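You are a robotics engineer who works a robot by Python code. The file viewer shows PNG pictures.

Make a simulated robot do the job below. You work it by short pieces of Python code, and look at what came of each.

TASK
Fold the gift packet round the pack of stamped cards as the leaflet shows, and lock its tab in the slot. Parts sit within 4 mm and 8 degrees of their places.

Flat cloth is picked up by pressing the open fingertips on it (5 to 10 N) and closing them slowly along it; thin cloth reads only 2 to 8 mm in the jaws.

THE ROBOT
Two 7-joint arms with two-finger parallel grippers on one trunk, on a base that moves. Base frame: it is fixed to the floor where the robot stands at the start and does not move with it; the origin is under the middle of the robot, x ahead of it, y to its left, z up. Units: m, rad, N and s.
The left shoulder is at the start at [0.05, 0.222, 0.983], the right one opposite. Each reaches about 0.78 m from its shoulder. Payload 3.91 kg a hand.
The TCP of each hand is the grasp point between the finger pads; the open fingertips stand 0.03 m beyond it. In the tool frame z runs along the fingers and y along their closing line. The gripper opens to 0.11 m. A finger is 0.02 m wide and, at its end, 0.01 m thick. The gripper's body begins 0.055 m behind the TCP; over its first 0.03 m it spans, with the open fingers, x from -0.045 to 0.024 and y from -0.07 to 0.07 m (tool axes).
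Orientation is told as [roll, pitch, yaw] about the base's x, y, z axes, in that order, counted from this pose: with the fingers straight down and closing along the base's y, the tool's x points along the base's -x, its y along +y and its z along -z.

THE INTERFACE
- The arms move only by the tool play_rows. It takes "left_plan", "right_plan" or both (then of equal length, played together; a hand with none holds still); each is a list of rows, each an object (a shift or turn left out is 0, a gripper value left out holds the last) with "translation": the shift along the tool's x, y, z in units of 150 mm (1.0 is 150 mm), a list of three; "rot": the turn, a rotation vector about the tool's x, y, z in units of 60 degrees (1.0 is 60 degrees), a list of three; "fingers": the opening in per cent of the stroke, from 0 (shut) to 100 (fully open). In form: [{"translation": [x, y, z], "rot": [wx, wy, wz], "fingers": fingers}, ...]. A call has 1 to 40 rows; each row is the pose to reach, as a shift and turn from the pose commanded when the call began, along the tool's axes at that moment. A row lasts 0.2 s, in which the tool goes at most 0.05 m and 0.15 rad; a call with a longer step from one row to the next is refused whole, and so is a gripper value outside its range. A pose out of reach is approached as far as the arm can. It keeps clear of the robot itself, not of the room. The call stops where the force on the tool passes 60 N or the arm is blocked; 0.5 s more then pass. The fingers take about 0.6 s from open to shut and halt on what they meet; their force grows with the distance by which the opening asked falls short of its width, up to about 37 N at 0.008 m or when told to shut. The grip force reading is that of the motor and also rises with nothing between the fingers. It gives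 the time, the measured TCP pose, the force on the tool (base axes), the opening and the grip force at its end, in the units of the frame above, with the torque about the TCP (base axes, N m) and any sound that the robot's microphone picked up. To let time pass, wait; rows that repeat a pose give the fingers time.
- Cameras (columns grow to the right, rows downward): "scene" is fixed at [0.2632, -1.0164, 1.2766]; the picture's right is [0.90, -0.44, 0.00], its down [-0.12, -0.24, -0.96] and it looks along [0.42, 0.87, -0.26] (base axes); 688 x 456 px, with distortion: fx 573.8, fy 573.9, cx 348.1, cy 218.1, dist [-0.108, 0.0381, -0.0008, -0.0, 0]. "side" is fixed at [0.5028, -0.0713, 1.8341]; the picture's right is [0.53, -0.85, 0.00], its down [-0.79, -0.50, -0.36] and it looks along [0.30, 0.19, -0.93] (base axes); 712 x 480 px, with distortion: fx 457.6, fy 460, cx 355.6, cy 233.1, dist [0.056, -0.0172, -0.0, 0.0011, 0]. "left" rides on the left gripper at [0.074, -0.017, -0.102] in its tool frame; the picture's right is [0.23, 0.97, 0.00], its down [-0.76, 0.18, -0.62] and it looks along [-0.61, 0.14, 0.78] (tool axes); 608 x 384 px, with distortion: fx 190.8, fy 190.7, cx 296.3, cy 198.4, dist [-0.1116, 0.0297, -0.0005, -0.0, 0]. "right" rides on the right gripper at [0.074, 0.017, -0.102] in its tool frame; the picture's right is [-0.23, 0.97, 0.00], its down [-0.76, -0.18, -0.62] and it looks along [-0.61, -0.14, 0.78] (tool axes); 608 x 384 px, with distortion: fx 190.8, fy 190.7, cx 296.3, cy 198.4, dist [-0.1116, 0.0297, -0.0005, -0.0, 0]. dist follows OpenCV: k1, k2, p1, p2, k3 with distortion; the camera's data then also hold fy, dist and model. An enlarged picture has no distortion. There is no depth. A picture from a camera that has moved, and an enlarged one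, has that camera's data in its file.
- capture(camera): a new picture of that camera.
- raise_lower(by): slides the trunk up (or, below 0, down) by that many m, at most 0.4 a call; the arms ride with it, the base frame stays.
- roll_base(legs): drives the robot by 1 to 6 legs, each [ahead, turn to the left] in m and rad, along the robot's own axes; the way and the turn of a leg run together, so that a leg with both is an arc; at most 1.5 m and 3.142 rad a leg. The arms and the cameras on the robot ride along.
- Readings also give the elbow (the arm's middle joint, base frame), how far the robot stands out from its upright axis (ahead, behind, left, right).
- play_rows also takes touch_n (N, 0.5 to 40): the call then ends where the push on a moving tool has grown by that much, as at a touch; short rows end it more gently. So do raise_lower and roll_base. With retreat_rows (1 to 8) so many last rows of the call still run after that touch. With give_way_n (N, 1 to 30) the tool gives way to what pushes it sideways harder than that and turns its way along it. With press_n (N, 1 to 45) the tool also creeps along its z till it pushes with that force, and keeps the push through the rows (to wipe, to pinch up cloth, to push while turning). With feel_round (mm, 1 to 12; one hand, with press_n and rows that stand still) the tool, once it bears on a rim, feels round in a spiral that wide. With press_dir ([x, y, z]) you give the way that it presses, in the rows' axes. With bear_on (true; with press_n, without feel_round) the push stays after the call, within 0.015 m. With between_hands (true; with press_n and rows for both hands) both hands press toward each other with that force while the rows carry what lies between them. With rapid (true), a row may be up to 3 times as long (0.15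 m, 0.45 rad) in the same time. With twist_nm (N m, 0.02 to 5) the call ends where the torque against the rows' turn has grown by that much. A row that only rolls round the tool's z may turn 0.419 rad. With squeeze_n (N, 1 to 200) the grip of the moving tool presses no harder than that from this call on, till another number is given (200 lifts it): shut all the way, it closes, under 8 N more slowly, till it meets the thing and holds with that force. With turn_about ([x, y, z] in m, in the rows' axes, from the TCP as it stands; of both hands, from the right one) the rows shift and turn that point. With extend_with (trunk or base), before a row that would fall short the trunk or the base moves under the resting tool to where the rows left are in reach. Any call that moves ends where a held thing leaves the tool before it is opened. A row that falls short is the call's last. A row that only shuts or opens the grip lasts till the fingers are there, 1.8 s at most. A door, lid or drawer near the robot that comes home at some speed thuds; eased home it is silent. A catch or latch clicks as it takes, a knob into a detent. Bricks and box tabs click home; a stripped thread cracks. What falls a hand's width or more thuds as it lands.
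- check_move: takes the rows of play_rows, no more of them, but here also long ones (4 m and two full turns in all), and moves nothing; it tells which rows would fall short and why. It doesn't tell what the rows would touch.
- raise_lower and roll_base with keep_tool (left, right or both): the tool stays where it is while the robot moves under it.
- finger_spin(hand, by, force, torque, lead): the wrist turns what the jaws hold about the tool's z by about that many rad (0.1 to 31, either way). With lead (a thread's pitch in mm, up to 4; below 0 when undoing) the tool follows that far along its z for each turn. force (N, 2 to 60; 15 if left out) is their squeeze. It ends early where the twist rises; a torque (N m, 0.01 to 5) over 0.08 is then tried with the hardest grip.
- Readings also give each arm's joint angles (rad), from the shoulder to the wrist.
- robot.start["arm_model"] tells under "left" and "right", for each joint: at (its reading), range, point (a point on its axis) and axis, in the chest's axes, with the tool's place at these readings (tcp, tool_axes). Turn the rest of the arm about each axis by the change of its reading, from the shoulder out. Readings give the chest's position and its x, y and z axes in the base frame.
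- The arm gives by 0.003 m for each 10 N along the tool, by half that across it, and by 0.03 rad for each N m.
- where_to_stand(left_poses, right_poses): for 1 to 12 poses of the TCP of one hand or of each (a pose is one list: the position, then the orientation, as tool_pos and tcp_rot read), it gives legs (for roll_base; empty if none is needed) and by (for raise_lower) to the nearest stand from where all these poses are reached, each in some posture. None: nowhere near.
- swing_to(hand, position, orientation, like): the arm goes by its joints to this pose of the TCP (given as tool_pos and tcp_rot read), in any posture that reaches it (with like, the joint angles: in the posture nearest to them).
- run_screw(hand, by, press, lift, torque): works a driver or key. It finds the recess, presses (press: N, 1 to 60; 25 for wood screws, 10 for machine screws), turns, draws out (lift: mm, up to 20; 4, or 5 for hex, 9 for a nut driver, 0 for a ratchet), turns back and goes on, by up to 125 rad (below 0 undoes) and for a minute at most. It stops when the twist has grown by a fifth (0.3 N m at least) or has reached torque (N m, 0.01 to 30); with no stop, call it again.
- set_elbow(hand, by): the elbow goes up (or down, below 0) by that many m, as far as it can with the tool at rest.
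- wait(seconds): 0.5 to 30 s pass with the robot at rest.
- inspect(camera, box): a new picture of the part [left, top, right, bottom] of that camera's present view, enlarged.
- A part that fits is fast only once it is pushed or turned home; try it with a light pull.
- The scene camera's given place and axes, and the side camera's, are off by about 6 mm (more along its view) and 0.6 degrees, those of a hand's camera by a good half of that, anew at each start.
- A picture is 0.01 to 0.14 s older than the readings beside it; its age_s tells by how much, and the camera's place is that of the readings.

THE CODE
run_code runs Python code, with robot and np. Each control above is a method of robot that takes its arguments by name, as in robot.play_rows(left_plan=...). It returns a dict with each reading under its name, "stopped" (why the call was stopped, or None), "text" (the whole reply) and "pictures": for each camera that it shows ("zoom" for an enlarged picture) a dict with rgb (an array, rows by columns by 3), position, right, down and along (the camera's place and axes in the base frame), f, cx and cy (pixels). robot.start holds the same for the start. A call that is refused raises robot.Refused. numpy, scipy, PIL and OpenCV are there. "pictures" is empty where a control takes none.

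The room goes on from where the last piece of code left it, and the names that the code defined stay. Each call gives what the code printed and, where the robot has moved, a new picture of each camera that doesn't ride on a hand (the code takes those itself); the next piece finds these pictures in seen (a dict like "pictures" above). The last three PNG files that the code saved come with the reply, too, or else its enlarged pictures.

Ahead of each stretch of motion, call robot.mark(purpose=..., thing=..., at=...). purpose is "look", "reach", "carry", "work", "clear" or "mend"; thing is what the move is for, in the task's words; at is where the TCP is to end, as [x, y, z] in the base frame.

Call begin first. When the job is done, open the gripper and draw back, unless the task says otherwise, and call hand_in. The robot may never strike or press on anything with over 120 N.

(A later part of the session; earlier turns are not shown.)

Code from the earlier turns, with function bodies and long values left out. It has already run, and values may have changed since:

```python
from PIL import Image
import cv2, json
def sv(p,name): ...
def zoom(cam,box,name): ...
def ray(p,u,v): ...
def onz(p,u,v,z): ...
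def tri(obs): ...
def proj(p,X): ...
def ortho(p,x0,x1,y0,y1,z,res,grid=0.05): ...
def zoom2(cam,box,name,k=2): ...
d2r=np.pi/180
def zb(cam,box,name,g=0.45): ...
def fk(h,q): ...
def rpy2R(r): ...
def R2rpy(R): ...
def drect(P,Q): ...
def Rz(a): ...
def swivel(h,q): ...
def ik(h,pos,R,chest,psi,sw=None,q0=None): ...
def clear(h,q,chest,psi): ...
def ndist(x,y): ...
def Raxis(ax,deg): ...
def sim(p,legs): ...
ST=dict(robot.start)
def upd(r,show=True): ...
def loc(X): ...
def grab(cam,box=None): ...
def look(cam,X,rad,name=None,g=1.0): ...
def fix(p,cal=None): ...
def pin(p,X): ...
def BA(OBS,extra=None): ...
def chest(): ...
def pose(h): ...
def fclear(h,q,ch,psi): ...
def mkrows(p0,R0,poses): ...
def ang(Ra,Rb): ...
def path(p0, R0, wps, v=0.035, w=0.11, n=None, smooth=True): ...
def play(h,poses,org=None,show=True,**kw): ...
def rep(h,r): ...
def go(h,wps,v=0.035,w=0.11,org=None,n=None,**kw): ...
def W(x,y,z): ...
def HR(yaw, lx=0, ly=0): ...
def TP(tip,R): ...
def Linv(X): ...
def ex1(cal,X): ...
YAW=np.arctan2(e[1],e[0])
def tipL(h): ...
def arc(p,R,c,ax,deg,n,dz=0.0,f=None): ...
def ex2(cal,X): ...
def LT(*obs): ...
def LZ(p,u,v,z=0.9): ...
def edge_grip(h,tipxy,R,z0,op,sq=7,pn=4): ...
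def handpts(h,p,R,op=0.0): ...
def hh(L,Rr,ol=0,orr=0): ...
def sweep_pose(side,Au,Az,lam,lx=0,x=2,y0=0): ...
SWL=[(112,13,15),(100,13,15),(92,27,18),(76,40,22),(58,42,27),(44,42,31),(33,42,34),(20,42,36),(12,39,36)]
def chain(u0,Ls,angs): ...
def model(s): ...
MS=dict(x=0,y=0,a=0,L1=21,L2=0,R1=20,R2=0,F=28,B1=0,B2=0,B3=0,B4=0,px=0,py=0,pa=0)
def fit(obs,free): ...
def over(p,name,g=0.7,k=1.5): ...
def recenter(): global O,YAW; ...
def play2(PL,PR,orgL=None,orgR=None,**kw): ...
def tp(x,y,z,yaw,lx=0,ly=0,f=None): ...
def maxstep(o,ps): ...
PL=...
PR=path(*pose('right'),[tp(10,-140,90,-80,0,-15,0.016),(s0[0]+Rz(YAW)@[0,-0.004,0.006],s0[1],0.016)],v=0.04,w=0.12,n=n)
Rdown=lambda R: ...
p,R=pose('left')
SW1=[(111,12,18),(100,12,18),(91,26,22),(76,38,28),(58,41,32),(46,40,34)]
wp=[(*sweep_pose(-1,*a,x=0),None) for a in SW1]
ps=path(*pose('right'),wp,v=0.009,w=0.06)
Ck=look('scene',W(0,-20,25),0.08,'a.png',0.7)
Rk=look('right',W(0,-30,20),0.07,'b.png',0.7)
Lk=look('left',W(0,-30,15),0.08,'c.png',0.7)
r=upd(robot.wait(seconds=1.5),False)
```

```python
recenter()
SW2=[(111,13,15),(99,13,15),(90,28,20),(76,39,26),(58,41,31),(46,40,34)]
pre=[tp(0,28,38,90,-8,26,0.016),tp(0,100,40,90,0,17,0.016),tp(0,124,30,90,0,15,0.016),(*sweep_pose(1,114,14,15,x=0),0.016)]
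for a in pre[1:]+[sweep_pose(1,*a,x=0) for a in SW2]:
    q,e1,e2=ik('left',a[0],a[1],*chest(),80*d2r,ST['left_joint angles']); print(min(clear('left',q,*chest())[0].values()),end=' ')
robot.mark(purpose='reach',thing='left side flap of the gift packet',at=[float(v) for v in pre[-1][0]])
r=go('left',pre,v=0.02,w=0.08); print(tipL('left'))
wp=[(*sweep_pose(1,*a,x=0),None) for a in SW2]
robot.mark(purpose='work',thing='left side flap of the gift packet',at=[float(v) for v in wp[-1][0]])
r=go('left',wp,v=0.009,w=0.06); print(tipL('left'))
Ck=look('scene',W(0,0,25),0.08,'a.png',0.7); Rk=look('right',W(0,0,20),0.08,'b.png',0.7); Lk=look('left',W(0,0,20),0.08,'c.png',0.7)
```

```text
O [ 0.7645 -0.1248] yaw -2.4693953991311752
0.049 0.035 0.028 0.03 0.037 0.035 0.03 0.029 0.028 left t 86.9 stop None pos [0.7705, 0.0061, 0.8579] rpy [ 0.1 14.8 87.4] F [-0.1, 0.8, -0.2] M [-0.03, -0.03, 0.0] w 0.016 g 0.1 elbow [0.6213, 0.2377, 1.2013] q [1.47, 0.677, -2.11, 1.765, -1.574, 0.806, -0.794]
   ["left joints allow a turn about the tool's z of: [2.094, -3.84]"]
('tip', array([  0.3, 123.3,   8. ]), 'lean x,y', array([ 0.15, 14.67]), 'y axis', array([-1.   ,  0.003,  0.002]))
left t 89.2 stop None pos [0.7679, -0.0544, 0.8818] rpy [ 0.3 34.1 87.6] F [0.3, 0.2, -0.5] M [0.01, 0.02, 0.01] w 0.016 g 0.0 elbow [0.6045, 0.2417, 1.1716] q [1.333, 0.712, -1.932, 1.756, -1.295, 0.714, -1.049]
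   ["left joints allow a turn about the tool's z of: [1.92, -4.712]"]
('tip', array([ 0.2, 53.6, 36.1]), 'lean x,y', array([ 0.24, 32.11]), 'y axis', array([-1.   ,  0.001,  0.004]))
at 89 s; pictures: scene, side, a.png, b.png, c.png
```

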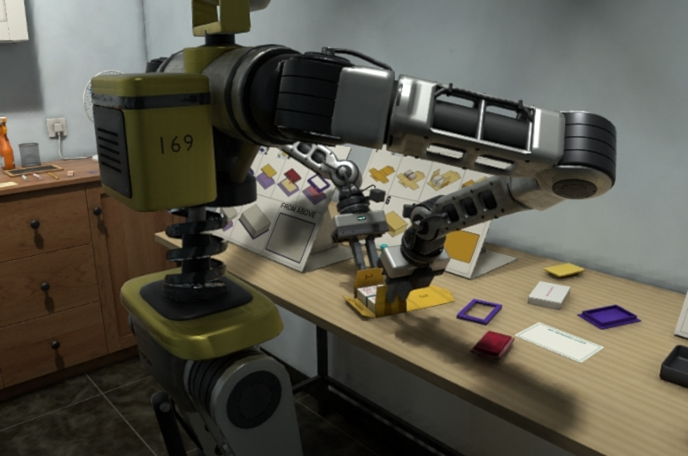

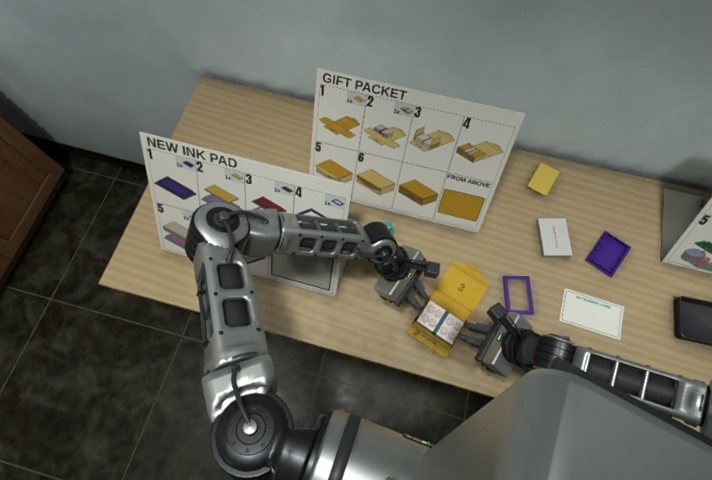

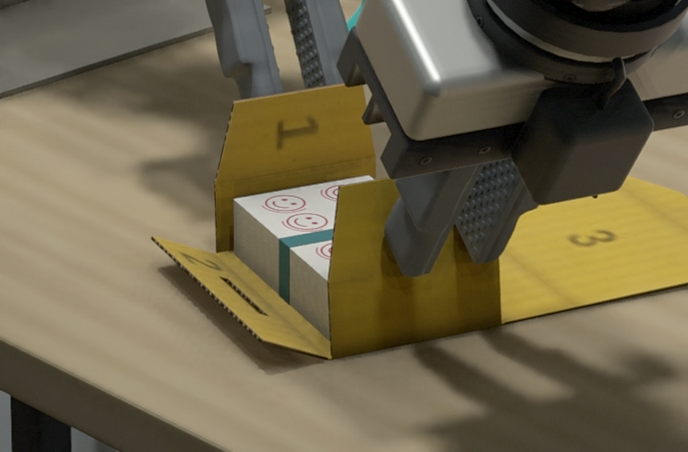

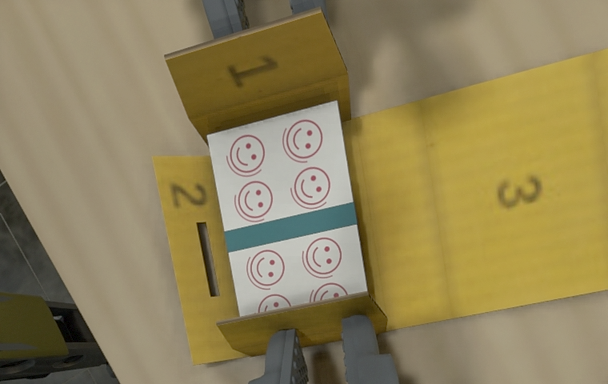

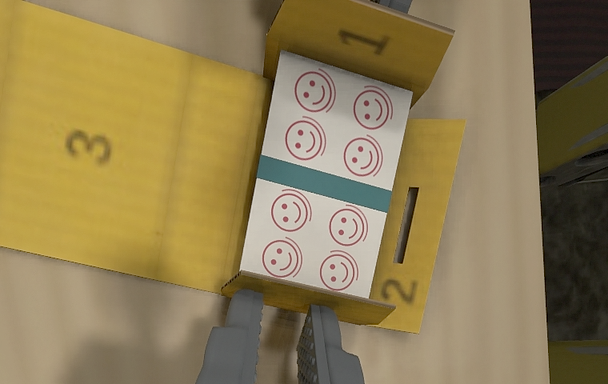

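```python
fit([('RtF',Ck,339,186),('RhF',Ck,331,358),('RhB',Ck,501,324),('LtF',Ck,233,102),('LkF',Ck,215,180),('LtF',Rk,165,56),('LtB',Rk,322,10),('RtF',Rk,217,323),('RtB',Rk,367,293),('RtF',Lk,455,31),('LtB',Lk,240,271),('LtF',Lk,395,307),('FtL',Ck,151,237),('FtR',Lk,465,120),('FtL',Lk,420,332),('FtR',Rk,192,365),('FtL',Rk,152,156),('PBR',Lk,281,50),('PFR',Lk,412,91),('PFL',Rk,208,135),('PBL',Rk,337,101)],['x','y','a','R1','R2','L1','L2','F','px','py','pa'])
SW3=[(36,42.5,35),(24,43,37),(14,41.5,37),(12,37.5,37)]
n=10
PL=path(*pose('left'),[(*sweep_pose(1,*a,x=0),None) for a in SW3],n=n,v=0.005); PR=path(*pose('right'),[(*sweep_pose(-1,*a,x=0),None) for a in SW3],n=n,v=0.005)
print(min(hh(a,b,0.016,0.016) for a,b in zip(PL,PR)))
robot.mark(purpose='work',thing='top flaps of the gift packet',at=[float(v) for v in PR[-1][0]])
r=play2(PL+[PL[-1]]*2,PR+[PR[-1]]*2); print(tipL('left'),tipL('right'))
Ck=look('scene',W(0,0,20),0.07,'a.png',0.7); Rk=look('right',W(0,0,20),0.07,'b.png',0.7); Lk=look('left',W(0,0,20),0.07,'c.png',0.7)
```

```text
{'x': -8.1, 'y': -5.1, 'a': 0.0, 'R1': 98.2, 'R2': 0.2, 'L1': 82.9, 'L2': 15.4, 'F': 25.9, 'px': 0.2, 'py': -1.4, 'pa': -0.0} res mm [2.2 1.7 1.8 2.  1.3 0.7 1.  1.1 1.  1.8 1.8 0.8 1.7 1.4 1.5 0.3 0.3 0.7 0.9 1.1 0.6]
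0.024
left t 91.8 stop None pos [0.7657, -0.087, 0.8767] rpy [-0.1 36.9 87.5] F [1.0, 1.1, 2.9] M [0.05, -0.02, 0.0] w 0.016 g 0.0 elbow [0.618, 0.2306, 1.1639] q [1.309, 0.648, -1.944, 1.747, -1.292, 0.641, -1.021]
   ["left joints allow a turn about the tool's z of: [1.92, -4.887]", "right joints allow a turn about the tool's z of: [3.84, -4.189]"]
right t 91.8 stop None pos [0.7623, -0.1629, 0.8756] rpy [  0.2  37.2 -92.4] F [0.1, -0.7, 0.0] M [0.0, -0.03, 0.03] w 0.0162 g 0.2 elbow [0.7747, -0.5367, 1.1504] q [1.251, 0.684, -1.981, 2.009, -2.316, 0.524, 0.333]
   ["left joints allow a turn about the tool's z of: [1.92, -4.887]", "right joints allow a turn about the tool's z of: [3.84, -4.189]"]
('tip', array([-0.4, 19.8, 31.8]), 'lean x,y', array([-0.07, 34.4 ]), 'y axis', array([-1.   , -0.001, -0.001])) ('tip', array([ -0.4, -20.1,  30.8]), 'lean x,y', array([ -0.2 , -34.67]), 'y axis', array([ 1.   , -0.002,  0.003]))
at 92 s; pictures: scene, side, a.png, b.png, c.png
```

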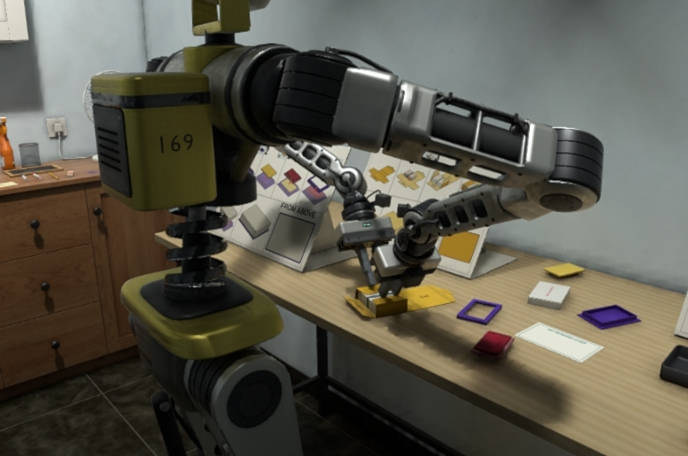

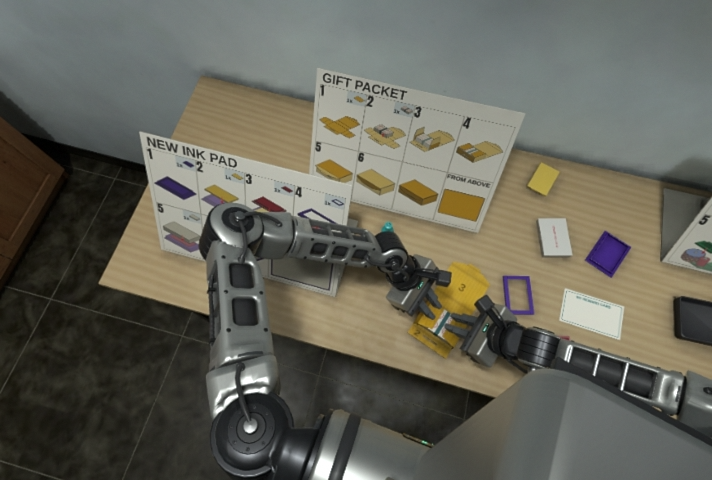

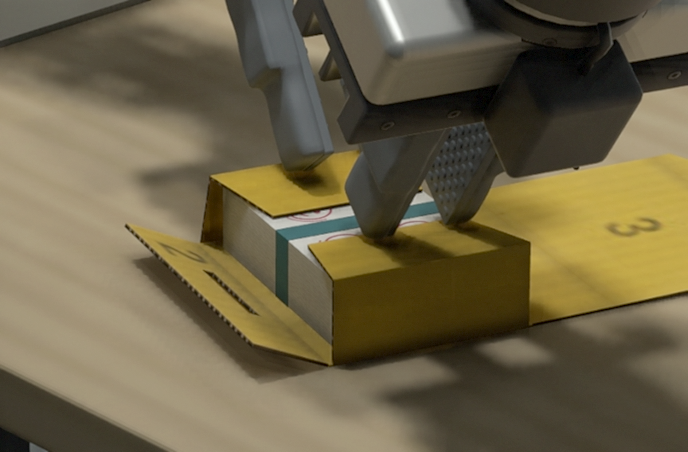

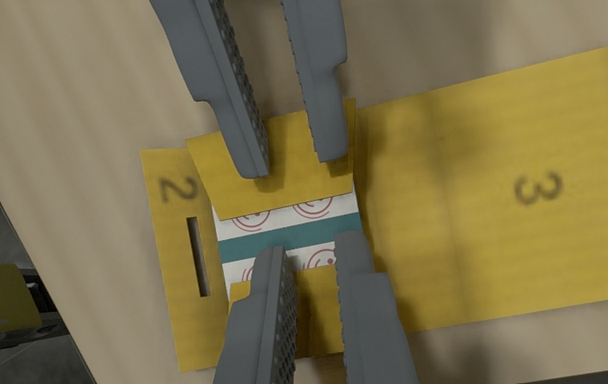

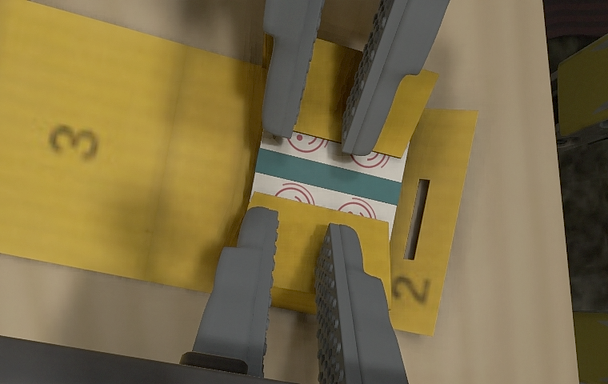

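```python
Sk=look('side',W(30,0,10),0.12,'c.png',0.7)
MS.update(R1=98,R2=88,L1=98,L2=88)
fit([('RhF',Ck,332,364),('RhB',Ck,529,325),('RkF',Ck,333,279),('RkB',Ck,530,242),('RtF',Ck,307,245),('LtF',Ck,272,217),('LkF',Ck,209,175),('LhF',Ck,200,241),('FtL',Ck,125,225),('FtR',Ck,251,343),
('LkF',Rk,187,139),('LtF',Rk,219,220),('LtB',Rk,352,193),('RtF',Rk,230,284),('FtL',Rk,141,149),('FtR',Rk,180,372),('RkF',Lk,437,73),('RtF',Lk,401,158),('LtB',Lk,253,192),('LtF',Lk,388,222),('FtR',Lk,478,110),('FtL',Lk,436,334)],['x','y','a','R1','R2','L1','L2','F'])
over(Ck,'a.png'); over(Rk,'b.png'); over(Sk,'c.png')
```

```text
{'x': -8.0, 'y': -5.5, 'a': 0.0, 'R1': 91.7, 'R2': 94.5, 'L1': 109.2, 'L2': 75.9, 'F': 23.7} res mm [1.2 1.  0.6 0.7 1.2 1.6 1.8 1.2 0.7 1.8 1.1 1.1 1.9 1.9 1.4 1.4 1.9 0.9 1.3 0.8 1.2 0.8]
at 92 s; pictures: a.png, b.png, c.png
```

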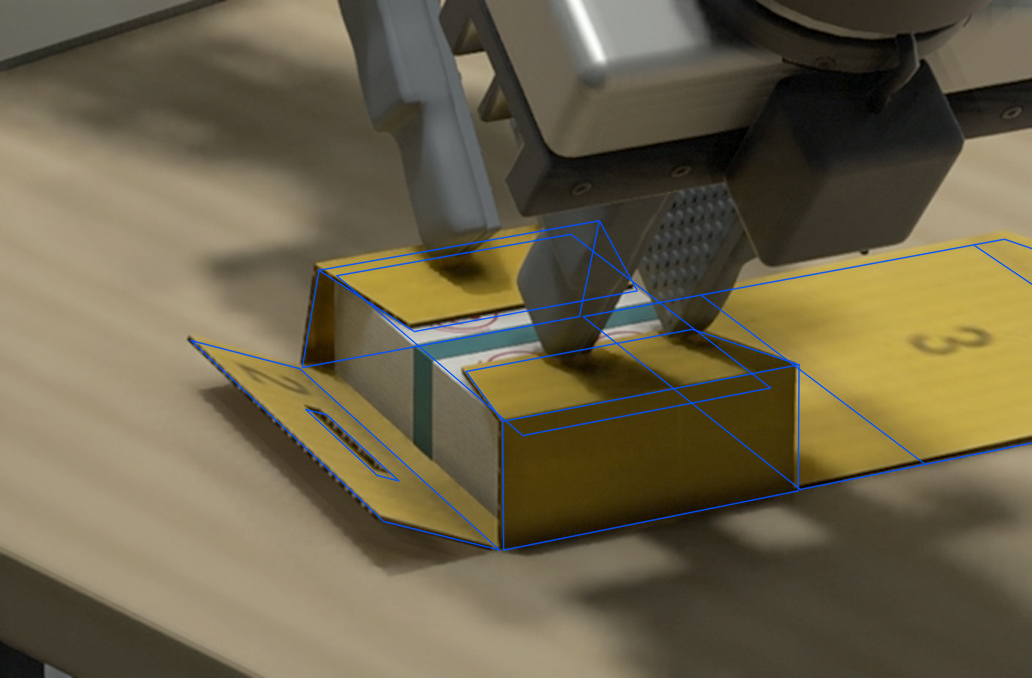

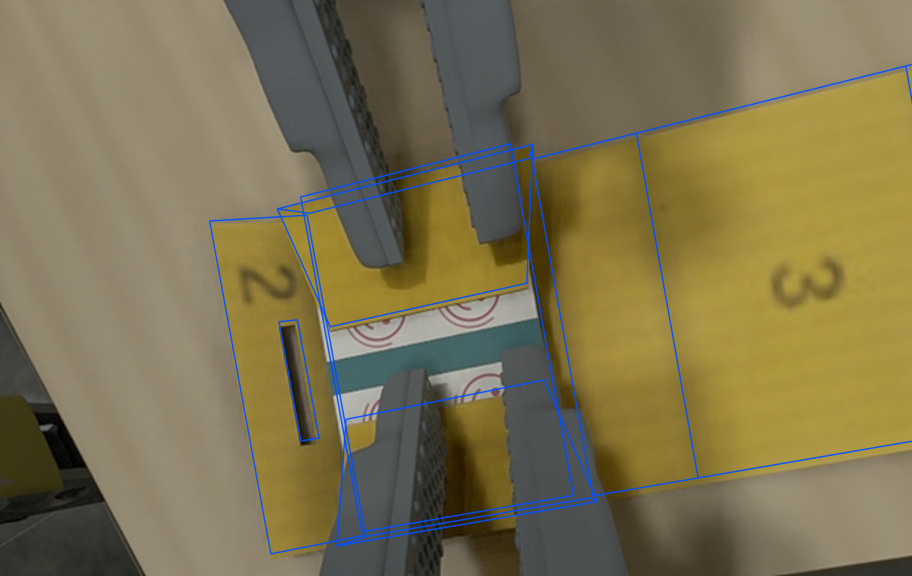

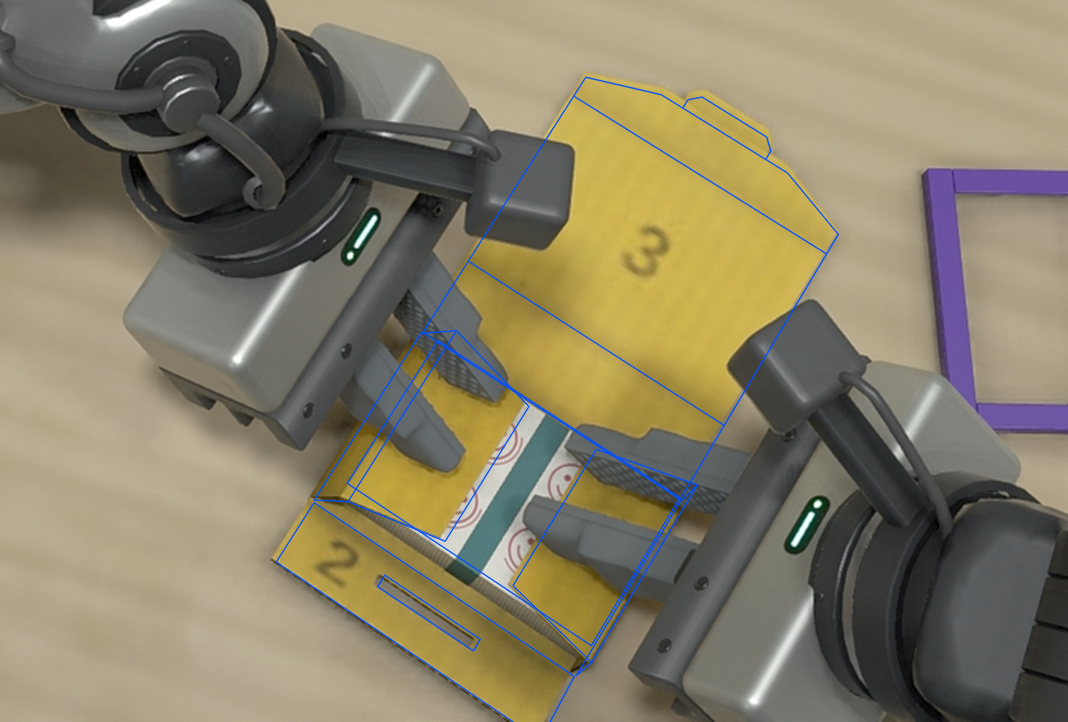

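```python
recenter()
for p,uvs in ((Lk,[(259,148),(255,172),(403,183),(399,205)]),(Rk,[(218,241),(222,263),(359,212),(362,232)]),(Ck,[(275,231),(288,240)])):
    P=np.array([LZ(p,*uv,22.6) for uv in uvs]); print(P[:,:2].tolist(),P.mean(0))
print('band foot',LZ(Ck,276,297),LZ(Ck,288,307),'pack FL foot',LZ(Ck,223,250),'hinges',LZ(Ck,200,241,0.5),LZ(Ck,332,364,0.5))
print('F tips Lk',LZ(Lk,478,110,11.5),LZ(Lk,436,334,11.5),'Rk',LZ(Rk,141,149,11.5),LZ(Rk,180,372,11.5))
```

```text
O [ 0.7563 -0.1299] yaw -2.429782729541499
[[27.5, -7.4], [27.3, 1.4], [-28.1, -7.2], [-28.2, 1.2]] [-0.375 -3.    22.6  ]
[[-28.1, -0.6], [-28.1, -9.3], [27.1, -1.0], [26.9, -8.5]] [-0.55 -4.85 22.6 ]
[[-28.6, 2.1], [-27.9, -5.6]] [-28.25  -1.75  22.6 ]
band foot [-28.4   1.7   0.9] [-28.2  -6.3   0.9] pack FL foot [-28.6  40.6   0.9] hinges [-32.   50.8   0.5] [-33.  -46.6   0.5]
F tips Lk [-57.4 -47.4  11.5] [-58.6  47.2  11.5] Rk [-57.8  46.8  11.5] [-58.6 -49.2  11.5]
at 92 s; pictures: none, as the robot has not moved
```

```python
Y=Rz(YAW)@np.array([0,1.,0]); X_=Rz(YAW)@np.array([1.,0,0]); Z=np.array([0,0,1.])
p,R=pose('left'); robot.mark(purpose='work',thing='left top flap of the gift packet',at=[float(v) for v in p+Y*0.011])
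r=play('left',[(p+Y*0.011*k/6+Z*0.0012*min(1,k/4),R,None) for k in range(1,7)]+[(p+Y*0.011+Z*0.0012,R,None)],press_n=4,press_dir=Rdown(R),bear_on=True); print(tipL('left'))
Ck=look('scene',W(0,0,20),0.07,'a.png',0.7); Rk=look('right',W(0,0,20),0.07,'b.png',0.7); Lk=look('left',W(0,0,20),0.07,'c.png',0.7)
```

```text
left t 93.4 stop None pos [0.7657, -0.0776, 0.8772] rpy [ 0.1 37.  87.6] F [0.5, -0.4, 2.2] M [-0.05, 0.02, 0.01] w 0.016 g 0.1 elbow [0.6101, 0.2373, 1.1638] q [1.304, 0.675, -1.932, 1.742, -1.267, 0.66, -1.065]
   ["left joints allow a turn about the tool's z of: [1.92, -4.887]"]
('tip', array([ 7.2, 34.6, 32.3]), 'lean x,y', array([ 0.09, 34.49]), 'y axis', array([-1.   ,  0.001,  0.002]))
at 93 s; pictures: scene, side, a.png, b.png, c.png
```

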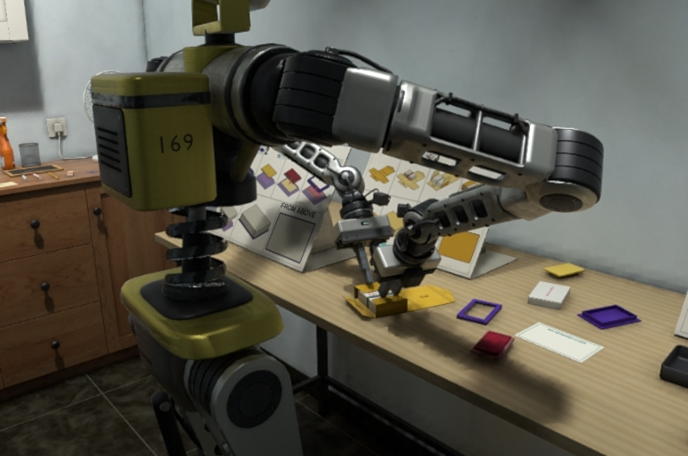

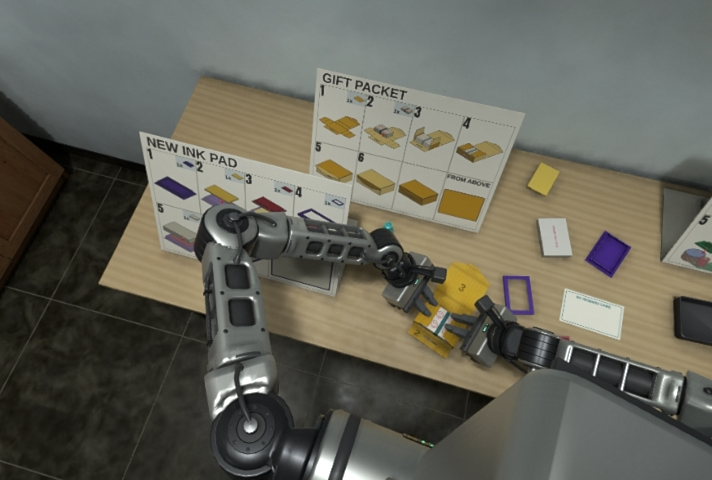

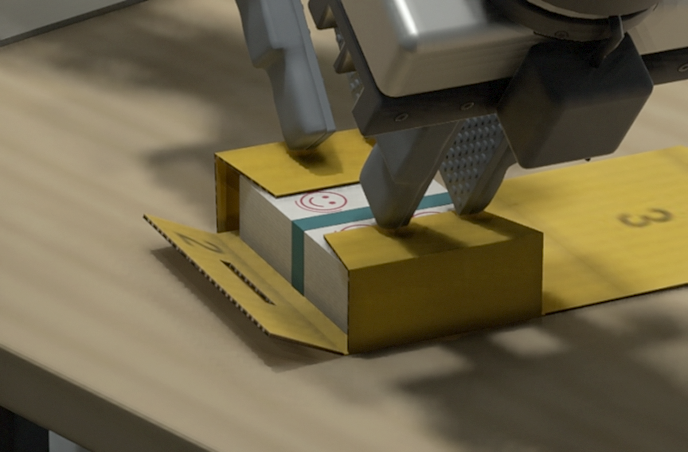

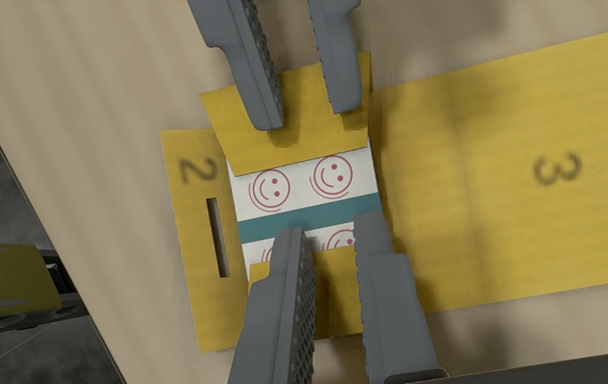

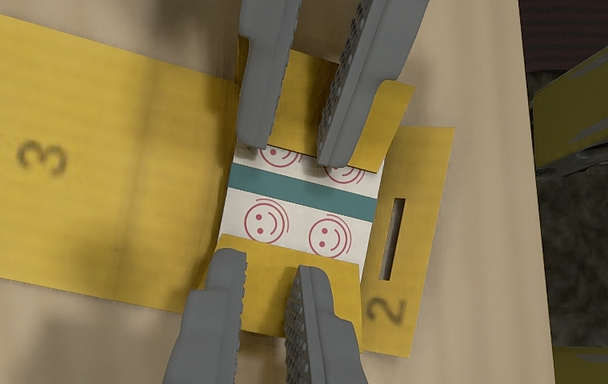

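```python
p,R=pose('right'); robot.mark(purpose='work',thing='right top flap and pack of stamped cards',at=[float(v) for v in p+Y*0.004])
r=play('right',[(p,R,None)]*2+[(p+Y*0.0048*k/4,R,None) for k in range(1,5)]+[(p+Y*0.0048,R,None)],press_n=2.5,press_dir=Rdown(R)); print(tipL('right'),tipL('left'),r['left_contact_force'])
Ck=look('scene',W(0,0,20),0.07,'a.png',0.7); Rk=look('right',W(0,0,20),0.07,'b.png',0.7); Lk=look('left',W(0,0,20),0.07,'c.png',0.7)
```

```text
right t 95.0 stop None pos [0.7619, -0.1582, 0.8749] rpy [  0.2  37.2 -92.4] F [-0.6, -1.6, 3.2] M [-0.03, 0.03, 0.01] w 0.0162 g 0.6 elbow [0.7763, -0.5328, 1.1532] q [1.244, 0.672, -1.974, 2.0, -2.316, 0.529, 0.335]
   ["right joints allow a turn about the tool's z of: [3.84, -4.189]"]
('tip', array([ 6.9, -9.9, 30.1]), 'lean x,y', array([ -0.16, -34.67]), 'y axis', array([ 1.   , -0.002,  0.002])) ('tip', array([ 7.2, 34.5, 32.3]), 'lean x,y', array([-0.02, 34.49]), 'y axis', array([-1.   , -0.001,  0.   ])) [0.8, 0.2, 3.5]
at 95 s; pictures: scene, side, a.png, b.png, c.png
```

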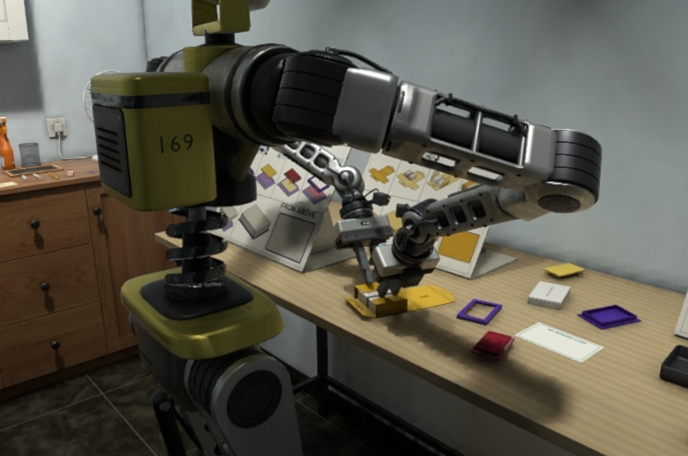

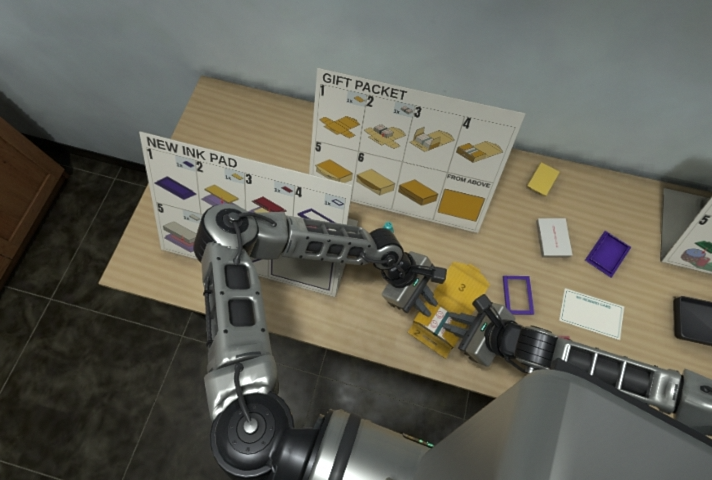

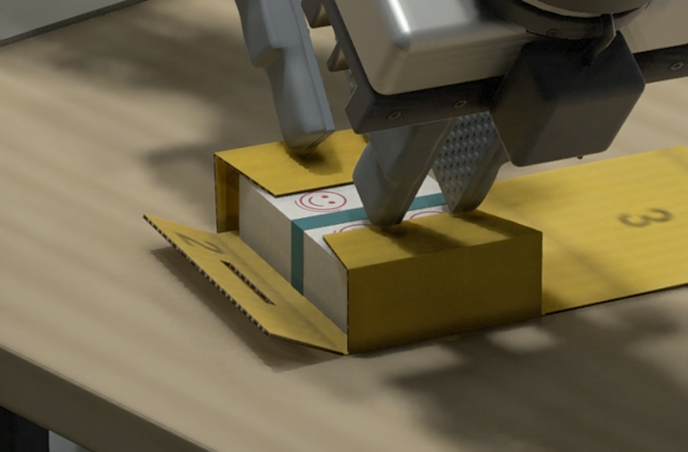

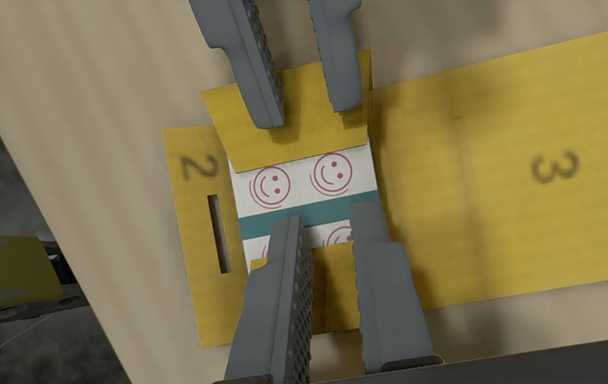

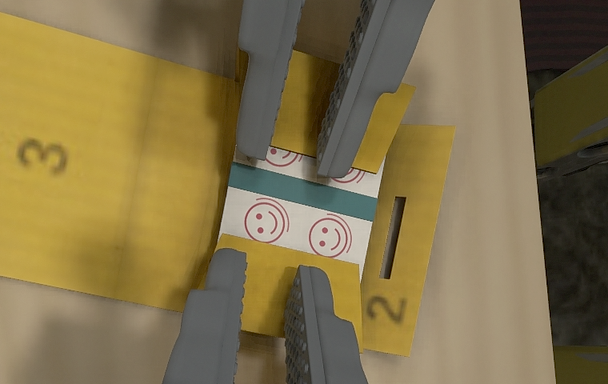

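```python
S=robot.capture(camera='side')['pictures']['side']
a=zb('side',[354,168,380,192],'a.png',0.8)
b=zb('side',[396,180,422,204],'b.png',0.8)
sv(robot.capture(camera='left')['pictures']['left'],'c.png')
```

```text
at 95 s; pictures: a.png, b.png, c.png
```

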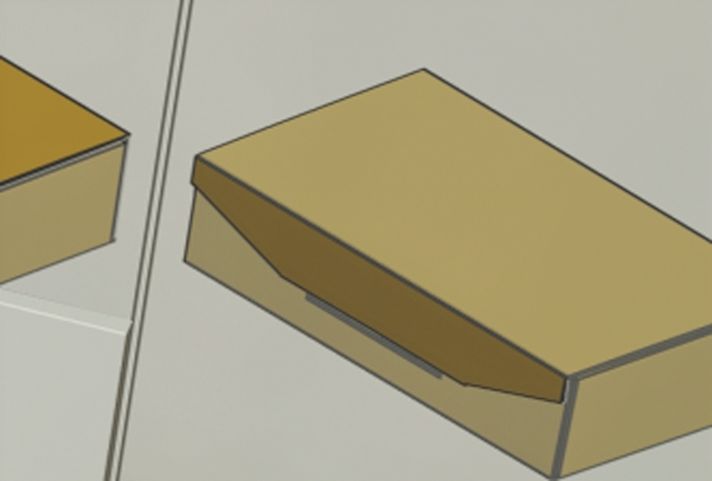

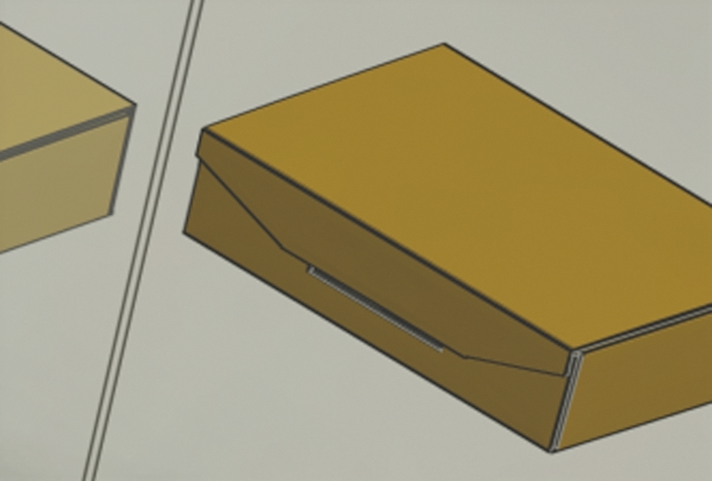

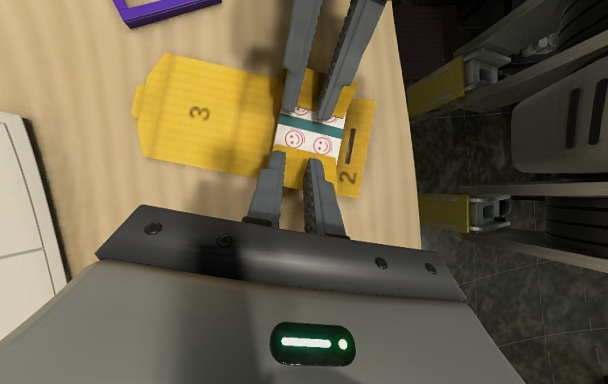

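```python
wp=[(*sweep_pose(-1,*a,x=x),None) for a,x in [((8,42,37),6),((36,45,37),3),((58,42,36),0),((66,31,35),0),((62,21.5,35),0)]]
ps=path(*pose('right'),wp,v=0.014)
wp2=[(*sweep_pose(-1,u,21.5,35,x=0),None) for u in (57,53,50,47.5,46,45,45)]
robot.mark(purpose='mend',thing='pack of stamped cards',at=[float(v) for v in wp2[-1][0]])
r=play('right',ps+wp2); print(tipL('right'),tipL('left'),r['left_contact_force'])
Ck=look('scene',W(0,0,20),0.07,'a.png',0.7); Rk=look('right',W(0,0,20),0.07,'b.png',0.7); Lk=look('left',W(0,0,20),0.07,'c.png',0.7)
```

```text
right t 98.1 stop None pos [0.7545, -0.2002, 0.86] rpy [ -0.1  35.2 -92.8] F [0.0, -2.3, 0.6] M [-0.05, 0.02, 0.01] w 0.0162 g 0.1 elbow [0.7606, -0.5609, 1.1529] q [1.223, 0.78, -2.018, 2.046, -2.346, 0.51, 0.29]
   ["right joints allow a turn about the tool's z of: [4.014, -4.014]"]
('tip', array([  1.3, -53. ,  14.6]), 'lean x,y', array([ -0.13, -33.06]), 'y axis', array([ 1.   , -0.005, -0.001])) ('tip', array([ 7.2, 34.9, 32.3]), 'lean x,y', array([-0.06, 34.4 ]), 'y axis', array([-1.   , -0.002, -0.   ])) [-0.7, -0.2, 3.5]
at 98 s; pictures: scene, side, a.png, b.png, c.png
```

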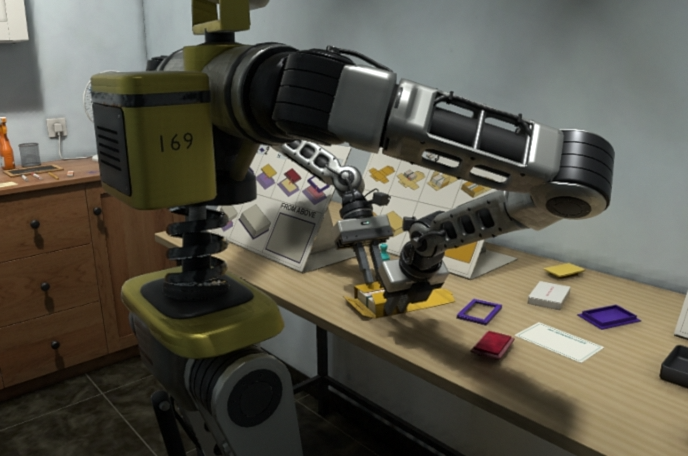

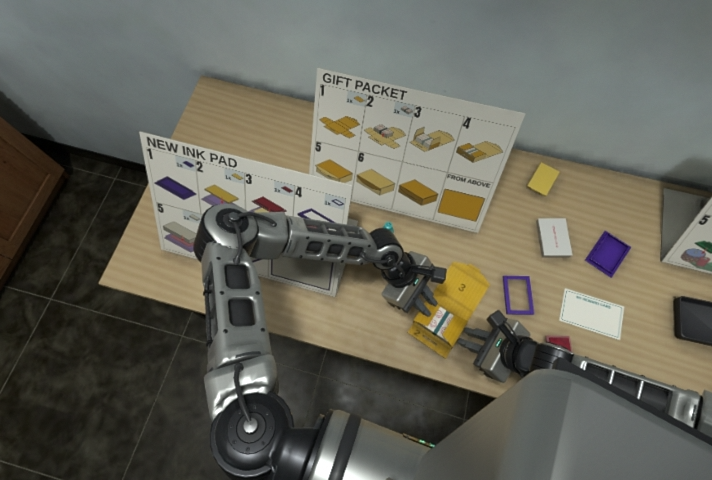

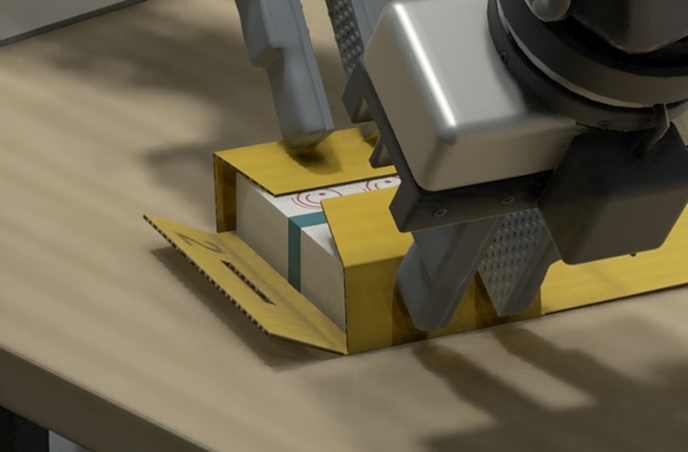

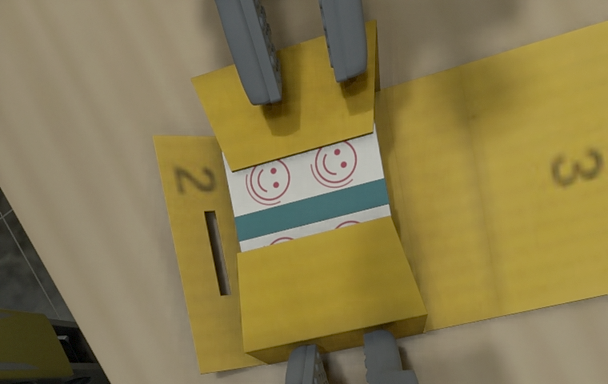

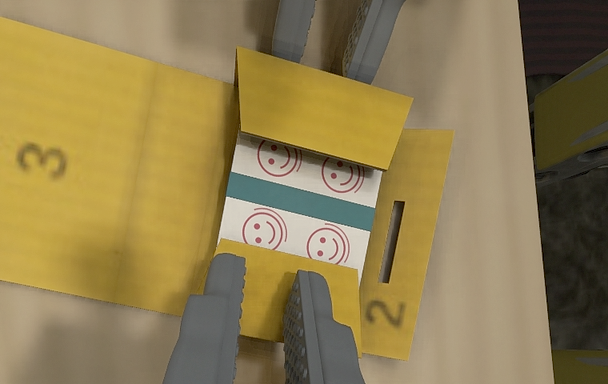

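```python
for p,uvs in ((Lk,[(230,171),(226,196),(375,208),(371,230)]),(Rk,[(234,217),(238,241),(385,178),(389,204)]),(Ck,[(288,217),(301,227)])):
    P=np.array([LZ(p,*uv,22.6) for uv in uvs]); print(P[:,:2].tolist(),P.mean(0))
print('hinges',LZ(Ck,217,232,0.5),LZ(Ck,347,353,0.5))
print('F tips Lk',LZ(Lk,454,130,11.5),LZ(Lk,410,360,11.5),'Rk',LZ(Rk,153,136,11.5),LZ(Rk,200,373,11.5))
fit([('RhF',Ck,347,353),('RkF',Ck,345,266),('RtF',Ck,321,200),('LtF',Ck,276,195),('LkF',Ck,215,153),('LhF',Ck,217,232),('FtL',Ck,143,215),('FtR',Ck,269,333),
('LkF',Rk,192,79),('LtF',Rk,232,171),('LtB',Rk,372,132),('RtF',Rk,237,254),('RtB',Rk,391,216),('RkB',Rk,427,315),('RkF',Rk,244,352),('FtL',Rk,153,136),('FtR',Rk,200,373),('RkF',Lk,413,99),('RkB',Lk,237,46),('RtF',Lk,388,171),('RtB',Lk,240,130),('LtB',Lk,220,239),('LtF',Lk,358,269),('FtR',Lk,454,130),('FtL',Lk,410,360)],['x','y','a','R1','R2','L1','L2','F'])
```

```text
[[27.1, -2.4], [26.9, 6.4], [-27.6, -2.1], [-27.7, 6.1]] [-0.325  2.    22.6  ]
[[-27.4, 3.9], [-27.7, -4.8], [28.4, 3.6], [28.1, -5.3]] [ 0.35 -0.65 22.6 ]
[[-28.0, 5.6], [-27.6, -2.9]] [-27.8    1.35  22.6 ]
hinges [-32.3  50.4   0.5] [-33.2 -46.8   0.5]
F tips Lk [-57.4 -44.3  11.5] [-58.3  50.2  11.5] Rk [-57.5  48.4  11.5] [-57.9 -47.7  11.5]
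{'x': 0.5, 'y': 1.5, 'a': -0.3, 'R1': 97.3, 'R2': 71.9, 'L1': 86.3, 'L2': 103.1, 'F': 21.4} res mm [0.6 0.3 1.5 1.3 0.2 0.4 0.9 1.2 1.4 0.6 0.9 1.6 2.  2.9 2.6 0.7 1.6 2.4 2.5 1.5 0.6 1.3 1.  1.5 0.9]
at 98 s; pictures: none, as the robot has not moved
```

```python
recenter(); MS.update(px=-0.3,py=-0.9)
Cb=look('scene',pose('right')[0]+[0,-0.03,0.04],0.12); q=fix(Cb); im=cv2.resize((255*(Cb['rgb']/255.)**0.6).astype(np.uint8),None,fx=1.5,fy=1.5)
for h in('left','right'):
    for X in handpts(h,*pose(h),0.016): cv2.circle(im,tuple(int(v) for v in pin(q,X)*1.5),1,(255,0,0),-1)
Image.fromarray(im).save('a.png')
def bestik(h,p,R,q0=None):
    out=[]
    for sw in (55,70,85,100):
        for j7 in ((-2,0,2) if q0 is None else (q0[6],)):
            q,e1,e2=ik(h,p,R,*chest(),sw*d2r,[1.3,0.3,-2,1.7,-1.9,1.1,j7] if q0 is None else q0)
            if e1<0.001 and e2<0.01: out.append((round(swivel(h,q)/d2r),q.round(2).tolist(),min(clear(h,q,*chest())[0].values()))); break
    return out
def Hpose(al,yaw=0,rad=96): return tp(33.5+rad*np.cos(al*d2r),0,rad*np.sin(al*d2r),yaw,-al)
for nm,h,ps in [('front0','right',tp(-75,0,8,0,-18)),('front1','right',tp(-38,0,16,0,-35)),('H0','right',Hpose(0)),('H60','right',Hpose(60)),('H70','right',Hpose(70)),('flaps','right',tp(-15,0,33,0,-50)),('lip','right',tp(-45,0,12,0,-40)),('holdlid','left',tp(70,10,7,90,0,25)),('P180','left',tp(87,0,100,180)),('P90','left',tp(87,-8,106,90,0,35))]:
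    print(nm,*bestik(h,*ps[:2]),sep='\n    ')
al=60; hx,hz=33.5+114.5*np.cos(al*d2r),114.5*np.sin(al*d2r)
for yawH in(0,180):
    for nm,P in [('180',tp(hx-3,0,hz,180,3)),('90/35',tp(hx-3,-8,hz+6,90,3,35)),('90/0',tp(hx-3,0,hz,90,3,0)),('180/25',tp(hx-3,-8,hz+4,180,3,25))]: print(yawH,nm,hh(P,Hpose(al,yawH),0,0.096))
```

```text
O [ 0.7569 -0.1284] yaw -2.7254569890760543
front0
    (55, [1.64, -0.31, -2.36, 1.92, -2.02, 1.07, -0.46], 0.17)
    (70, [1.48, -0.17, -2.24, 1.92, -2.12, 1.26, -0.57], 0.17)
    (85, [1.31, -0.05, -2.1, 1.92, -2.24, 1.44, -0.7], 0.17)
    (100, [1.12, 0.05, -1.95, 1.92, -2.38, 1.6, -0.84], 0.17)
front1
    (55, [1.59, -0.39, -2.41, 1.89, -2.16, 1.34, -0.34], 0.169)
    (70, [1.43, -0.24, -2.3, 1.89, -2.29, 1.51, -0.47], 0.169)
    (85, [1.27, -0.11, -2.17, 1.89, -2.44, 1.66, -0.62], 0.169)
    (100, [1.09, -0.01, -2.02, 1.89, -2.62, 1.78, -0.8], 0.169)
H0
    (55, [1.54, 0.04, -2.28, 1.21, -1.31, 0.9, -1.8], 0.08)
    (70, [1.42, 0.13, -2.06, 1.21, -1.54, 1.05, -1.77], 0.08)
    (85, [1.28, 0.18, -1.82, 1.21, -1.74, 1.2, -1.78], 0.08)
    (100, [1.14, 0.2, -1.58, 1.21, -1.94, 1.34, -1.82], 0.08)
H60
    (55, [1.58, -0.24, -2.4, 1.82, -2.43, 1.67, -0.47], 0.173)
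    (70, [1.43, -0.1, -2.26, 1.82, -2.62, 1.79, -0.65], 0.173)
    (85, [1.26, 0.02, -2.11, 1.82, -2.83, 1.88, -0.84], 0.173)
    (88, [1.23, 0.04, -2.08, 1.82, -2.86, 1.89, -0.88], 0.173)
H70
    (55, [1.5, -0.34, -2.47, 1.78, -2.47, 1.86, -0.39], 0.17)
    (70, [1.36, -0.2, -2.34, 1.78, -2.69, 1.97, -0.58], 0.17)
    (78, [1.28, -0.12, -2.26, 1.78, -2.82, 2.01, -0.69], 0.17)
    (78, [1.28, -0.12, -2.26, 1.79, -2.83, 2.01, -0.69], 0.17)
flaps
    (61, [1.47, -0.4, -2.43, 1.84, -2.3, 1.65, -0.32], 0.166)
    (70, [1.38, -0.31, -2.36, 1.84, -2.4, 1.74, -0.41], 0.166)
    (85, [1.22, -0.17, -2.24, 1.84, -2.6, 1.87, -0.58], 0.166)
    (100, [1.05, -0.06, -2.09, 1.84, -2.82, 1.96, -0.79], 0.166)
lip
    (61, [1.48, -0.4, -2.41, 1.86, -2.23, 1.5, -0.32], 0.168)
    (70, [1.39, -0.32, -2.35, 1.86, -2.32, 1.59, -0.4], 0.168)
    (85, [1.23, -0.18, -2.23, 1.86, -2.49, 1.73, -0.55], 0.168)
    (100, [1.06, -0.07, -2.09, 1.86, -2.68, 1.85, -0.74], 0.168)
holdlid
    (55, [1.56, 0.24, -2.32, 1.46, -0.95, 0.53, -1.06], 0.066)
    (70, [1.42, 0.34, -2.08, 1.46, -1.26, 0.69, -0.92], 0.055)
    (85, [1.25, 0.4, -1.82, 1.46, -1.49, 0.86, -0.87], 0.047)
    (100, [1.06, 0.42, -1.55, 1.46, -1.68, 1.04, -0.88], 0.044)
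P180
    (55, [1.79, 0.03, -2.19, 1.48, -1.25, 1.0, 1.03], 0.165)
    (70, [1.64, 0.12, -1.98, 1.48, -1.46, 1.18, 1.07], 0.141)
    (85, [1.47, 0.17, -1.76, 1.48, -1.65, 1.36, 1.07], 0.114)
    (100, [1.29, 0.18, -1.53, 1.48, -1.84, 1.53, 1.04], 0.096)
P90
    (55, [1.74, 0.31, -2.27, 1.54, -0.59, 0.6, -1.3], 0.082)
    (70, [1.58, 0.41, -2.03, 1.54, -0.94, 0.72, -1.09], 0.068)
    (85, [1.4, 0.46, -1.76, 1.54, -1.21, 0.89, -0.96], 0.057)
    (100, [1.2, 0.47, -1.48, 1.54, -1.43, 1.07, -0.91], 0.052)
0 180 0.029
0 90/35 0.022
0 90/0 0.02
0 180/25 0.028
180 180 0.025
180 90/35 0.022
180 90/0 0.014
180 180/25 0.033
at 98 s; pictures: a.png
```

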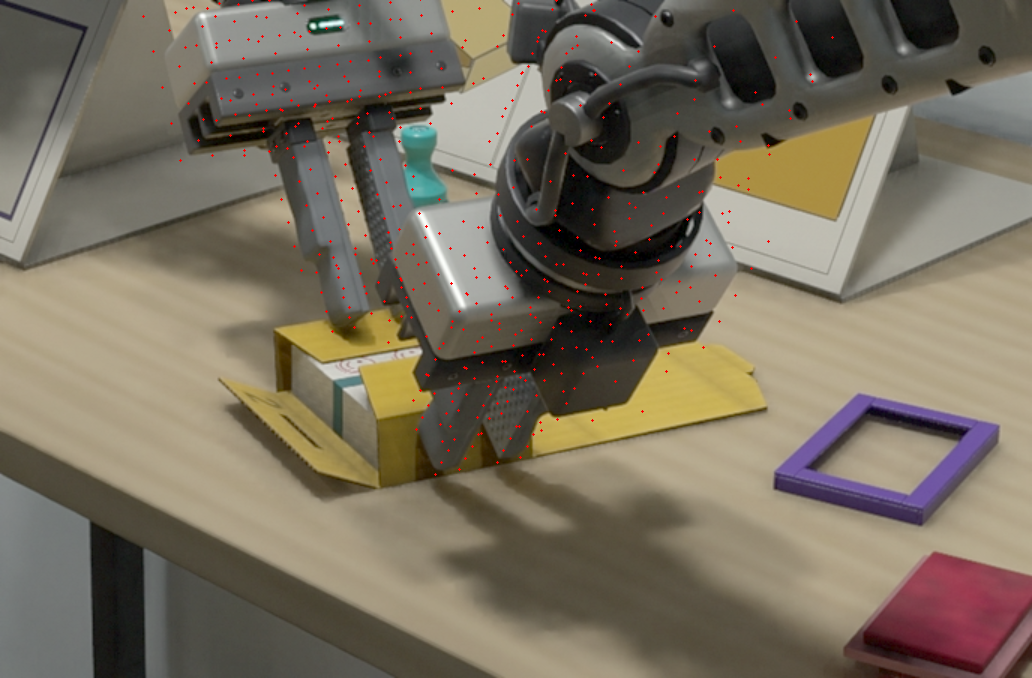

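```python
def fpose(Ax,Az,lam,f=None,y=0):
    return tp(Ax-10*np.cos(lam*d2r),y,Az-10*np.sin(lam*d2r),0,-lam,0,f)
n=17
PL=path(*pose('left'),[tp(8,44,50,90,0,33),tp(50,28,50,90,0,28),tp(68,12,36,90,0,25),tp(68,8,10,90,0,25)],v=0.02,n=n)
PR=path(*pose('right'),[tp(0,-85,24,-90,0,-30,0.03),tp(-55,-80,34,-55,-8,-18,0.03),tp(-85,-25,26,-10,-14,-4,0.03),fpose(-70,9,15,0.03)],v=0.025,w=0.11,n=n)
print(maxstep(pose('left'),PL),maxstep(pose('right'),PR),min(hh(a,b,0.016,0.03) for a,b in zip(PL,PR)),hh(PL[-1],fpose(-27,21.5,25),0.016,0.03))
t=robot.check_move(left_plan=mkrows(*pose('left'),PL),right_plan=mkrows(*pose('right'),PR))['text']; print(t)
if 'every row' in t:
    robot.mark(purpose='reach',thing='front flap of the gift packet',at=[float(v) for v in PR[-1][0]])
    r=play2(PL,PR)
    p,R=pose('left')
    r=play('left',[(p+[0,0,-0.0015*k],R,None) for k in range(1,9)],touch_n=3,show=False); print(r['stopped'],tipL('left'))
    p,R=pose('left')
    r=play('left',[(p,R,None)]*3,press_n=6,press_dir=Rdown(R),bear_on=True); print(tipL('left'),tipL('right'))
    Ck=look('scene',W(0,0,20),0.08,'a.png',0.7); Rk=look('right',W(-45,0,10),0.07,'b.png',0.7); Lk=look('left',W(0,0,20),0.07,'c.png',0.7)
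```

```text
(np.float64(0.008326323646578556), np.float64(0.021018905220293743)) (np.float64(0.016092913313368797), np.float64(0.13256965621586855)) 0.068 0.043
every row is in reach
left t 102.2 stop None pos [0.8256, -0.1104, 0.8561] rpy [-0.3 25.1 87.1] F [0.2, -0.4, -0.1] M [0.03, -0.02, 0.02] w 0.016 g 0.1 elbow [0.6713, 0.1655, 1.1662] q [1.346, 0.372, -1.972, 1.468, -1.375, 0.754, -0.885]
   ["left joints allow a turn about the tool's z of: [2.094, -4.363]", "right joints allow a turn about the tool's z of: [4.363, -2.443]"]
right t 102.2 stop None pos [0.67, -0.1235, 0.8576] rpy [ -0.2 -15.   -2.3] F [0.1, 0.2, -0.3] M [-0.01, -0.02, 0.0] w 0.0301 g 0.1 elbow [0.7868, -0.2975, 1.1969] q [1.466, -0.14, -2.224, 1.913, -2.1, 1.23, -0.621]
   ["left joints allow a turn about the tool's z of: [2.094, -4.363]", "right joints allow a turn about the tool's z of: [4.363, -2.443]"]
stopped in row 6 (left hand): the force on the tool changed by as much as was asked; the commanded pose now lies on the row's line, as far along as the tool got ('tip', array([68. ,  9.9,  4.8]), 'lean x,y', array([-0.34, 24.4 ]), 'y axis', array([-1.   , -0.002, -0.005]))
left t 104.8 stop None pos [0.8257, -0.1089, 0.8526] rpy [-0.3 25.2 87.3] F [-1.4, 0.9, 6.9] M [0.03, 0.06, -0.01] w 0.0161 g 1.1 elbow [0.6709, 0.1665, 1.165] q [1.333, 0.368, -1.97, 1.452, -1.374, 0.752, -0.899]
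   ["left joints allow a turn about the tool's z of: [2.094, -4.363]"]
('tip', array([68. , 10. ,  4.6]), 'lean x,y', array([-0.34, 24.4 ]), 'y axis', array([-1.   , -0.002, -0.005])) ('tip', array([-79.7,   0.6,   7.4]), 'lean x,y', array([-14.84,   0.07]), 'y axis', array([-0.006,  1.   , -0.003]))
at 105 s; pictures: scene, side, a.png, b.png, c.png
```

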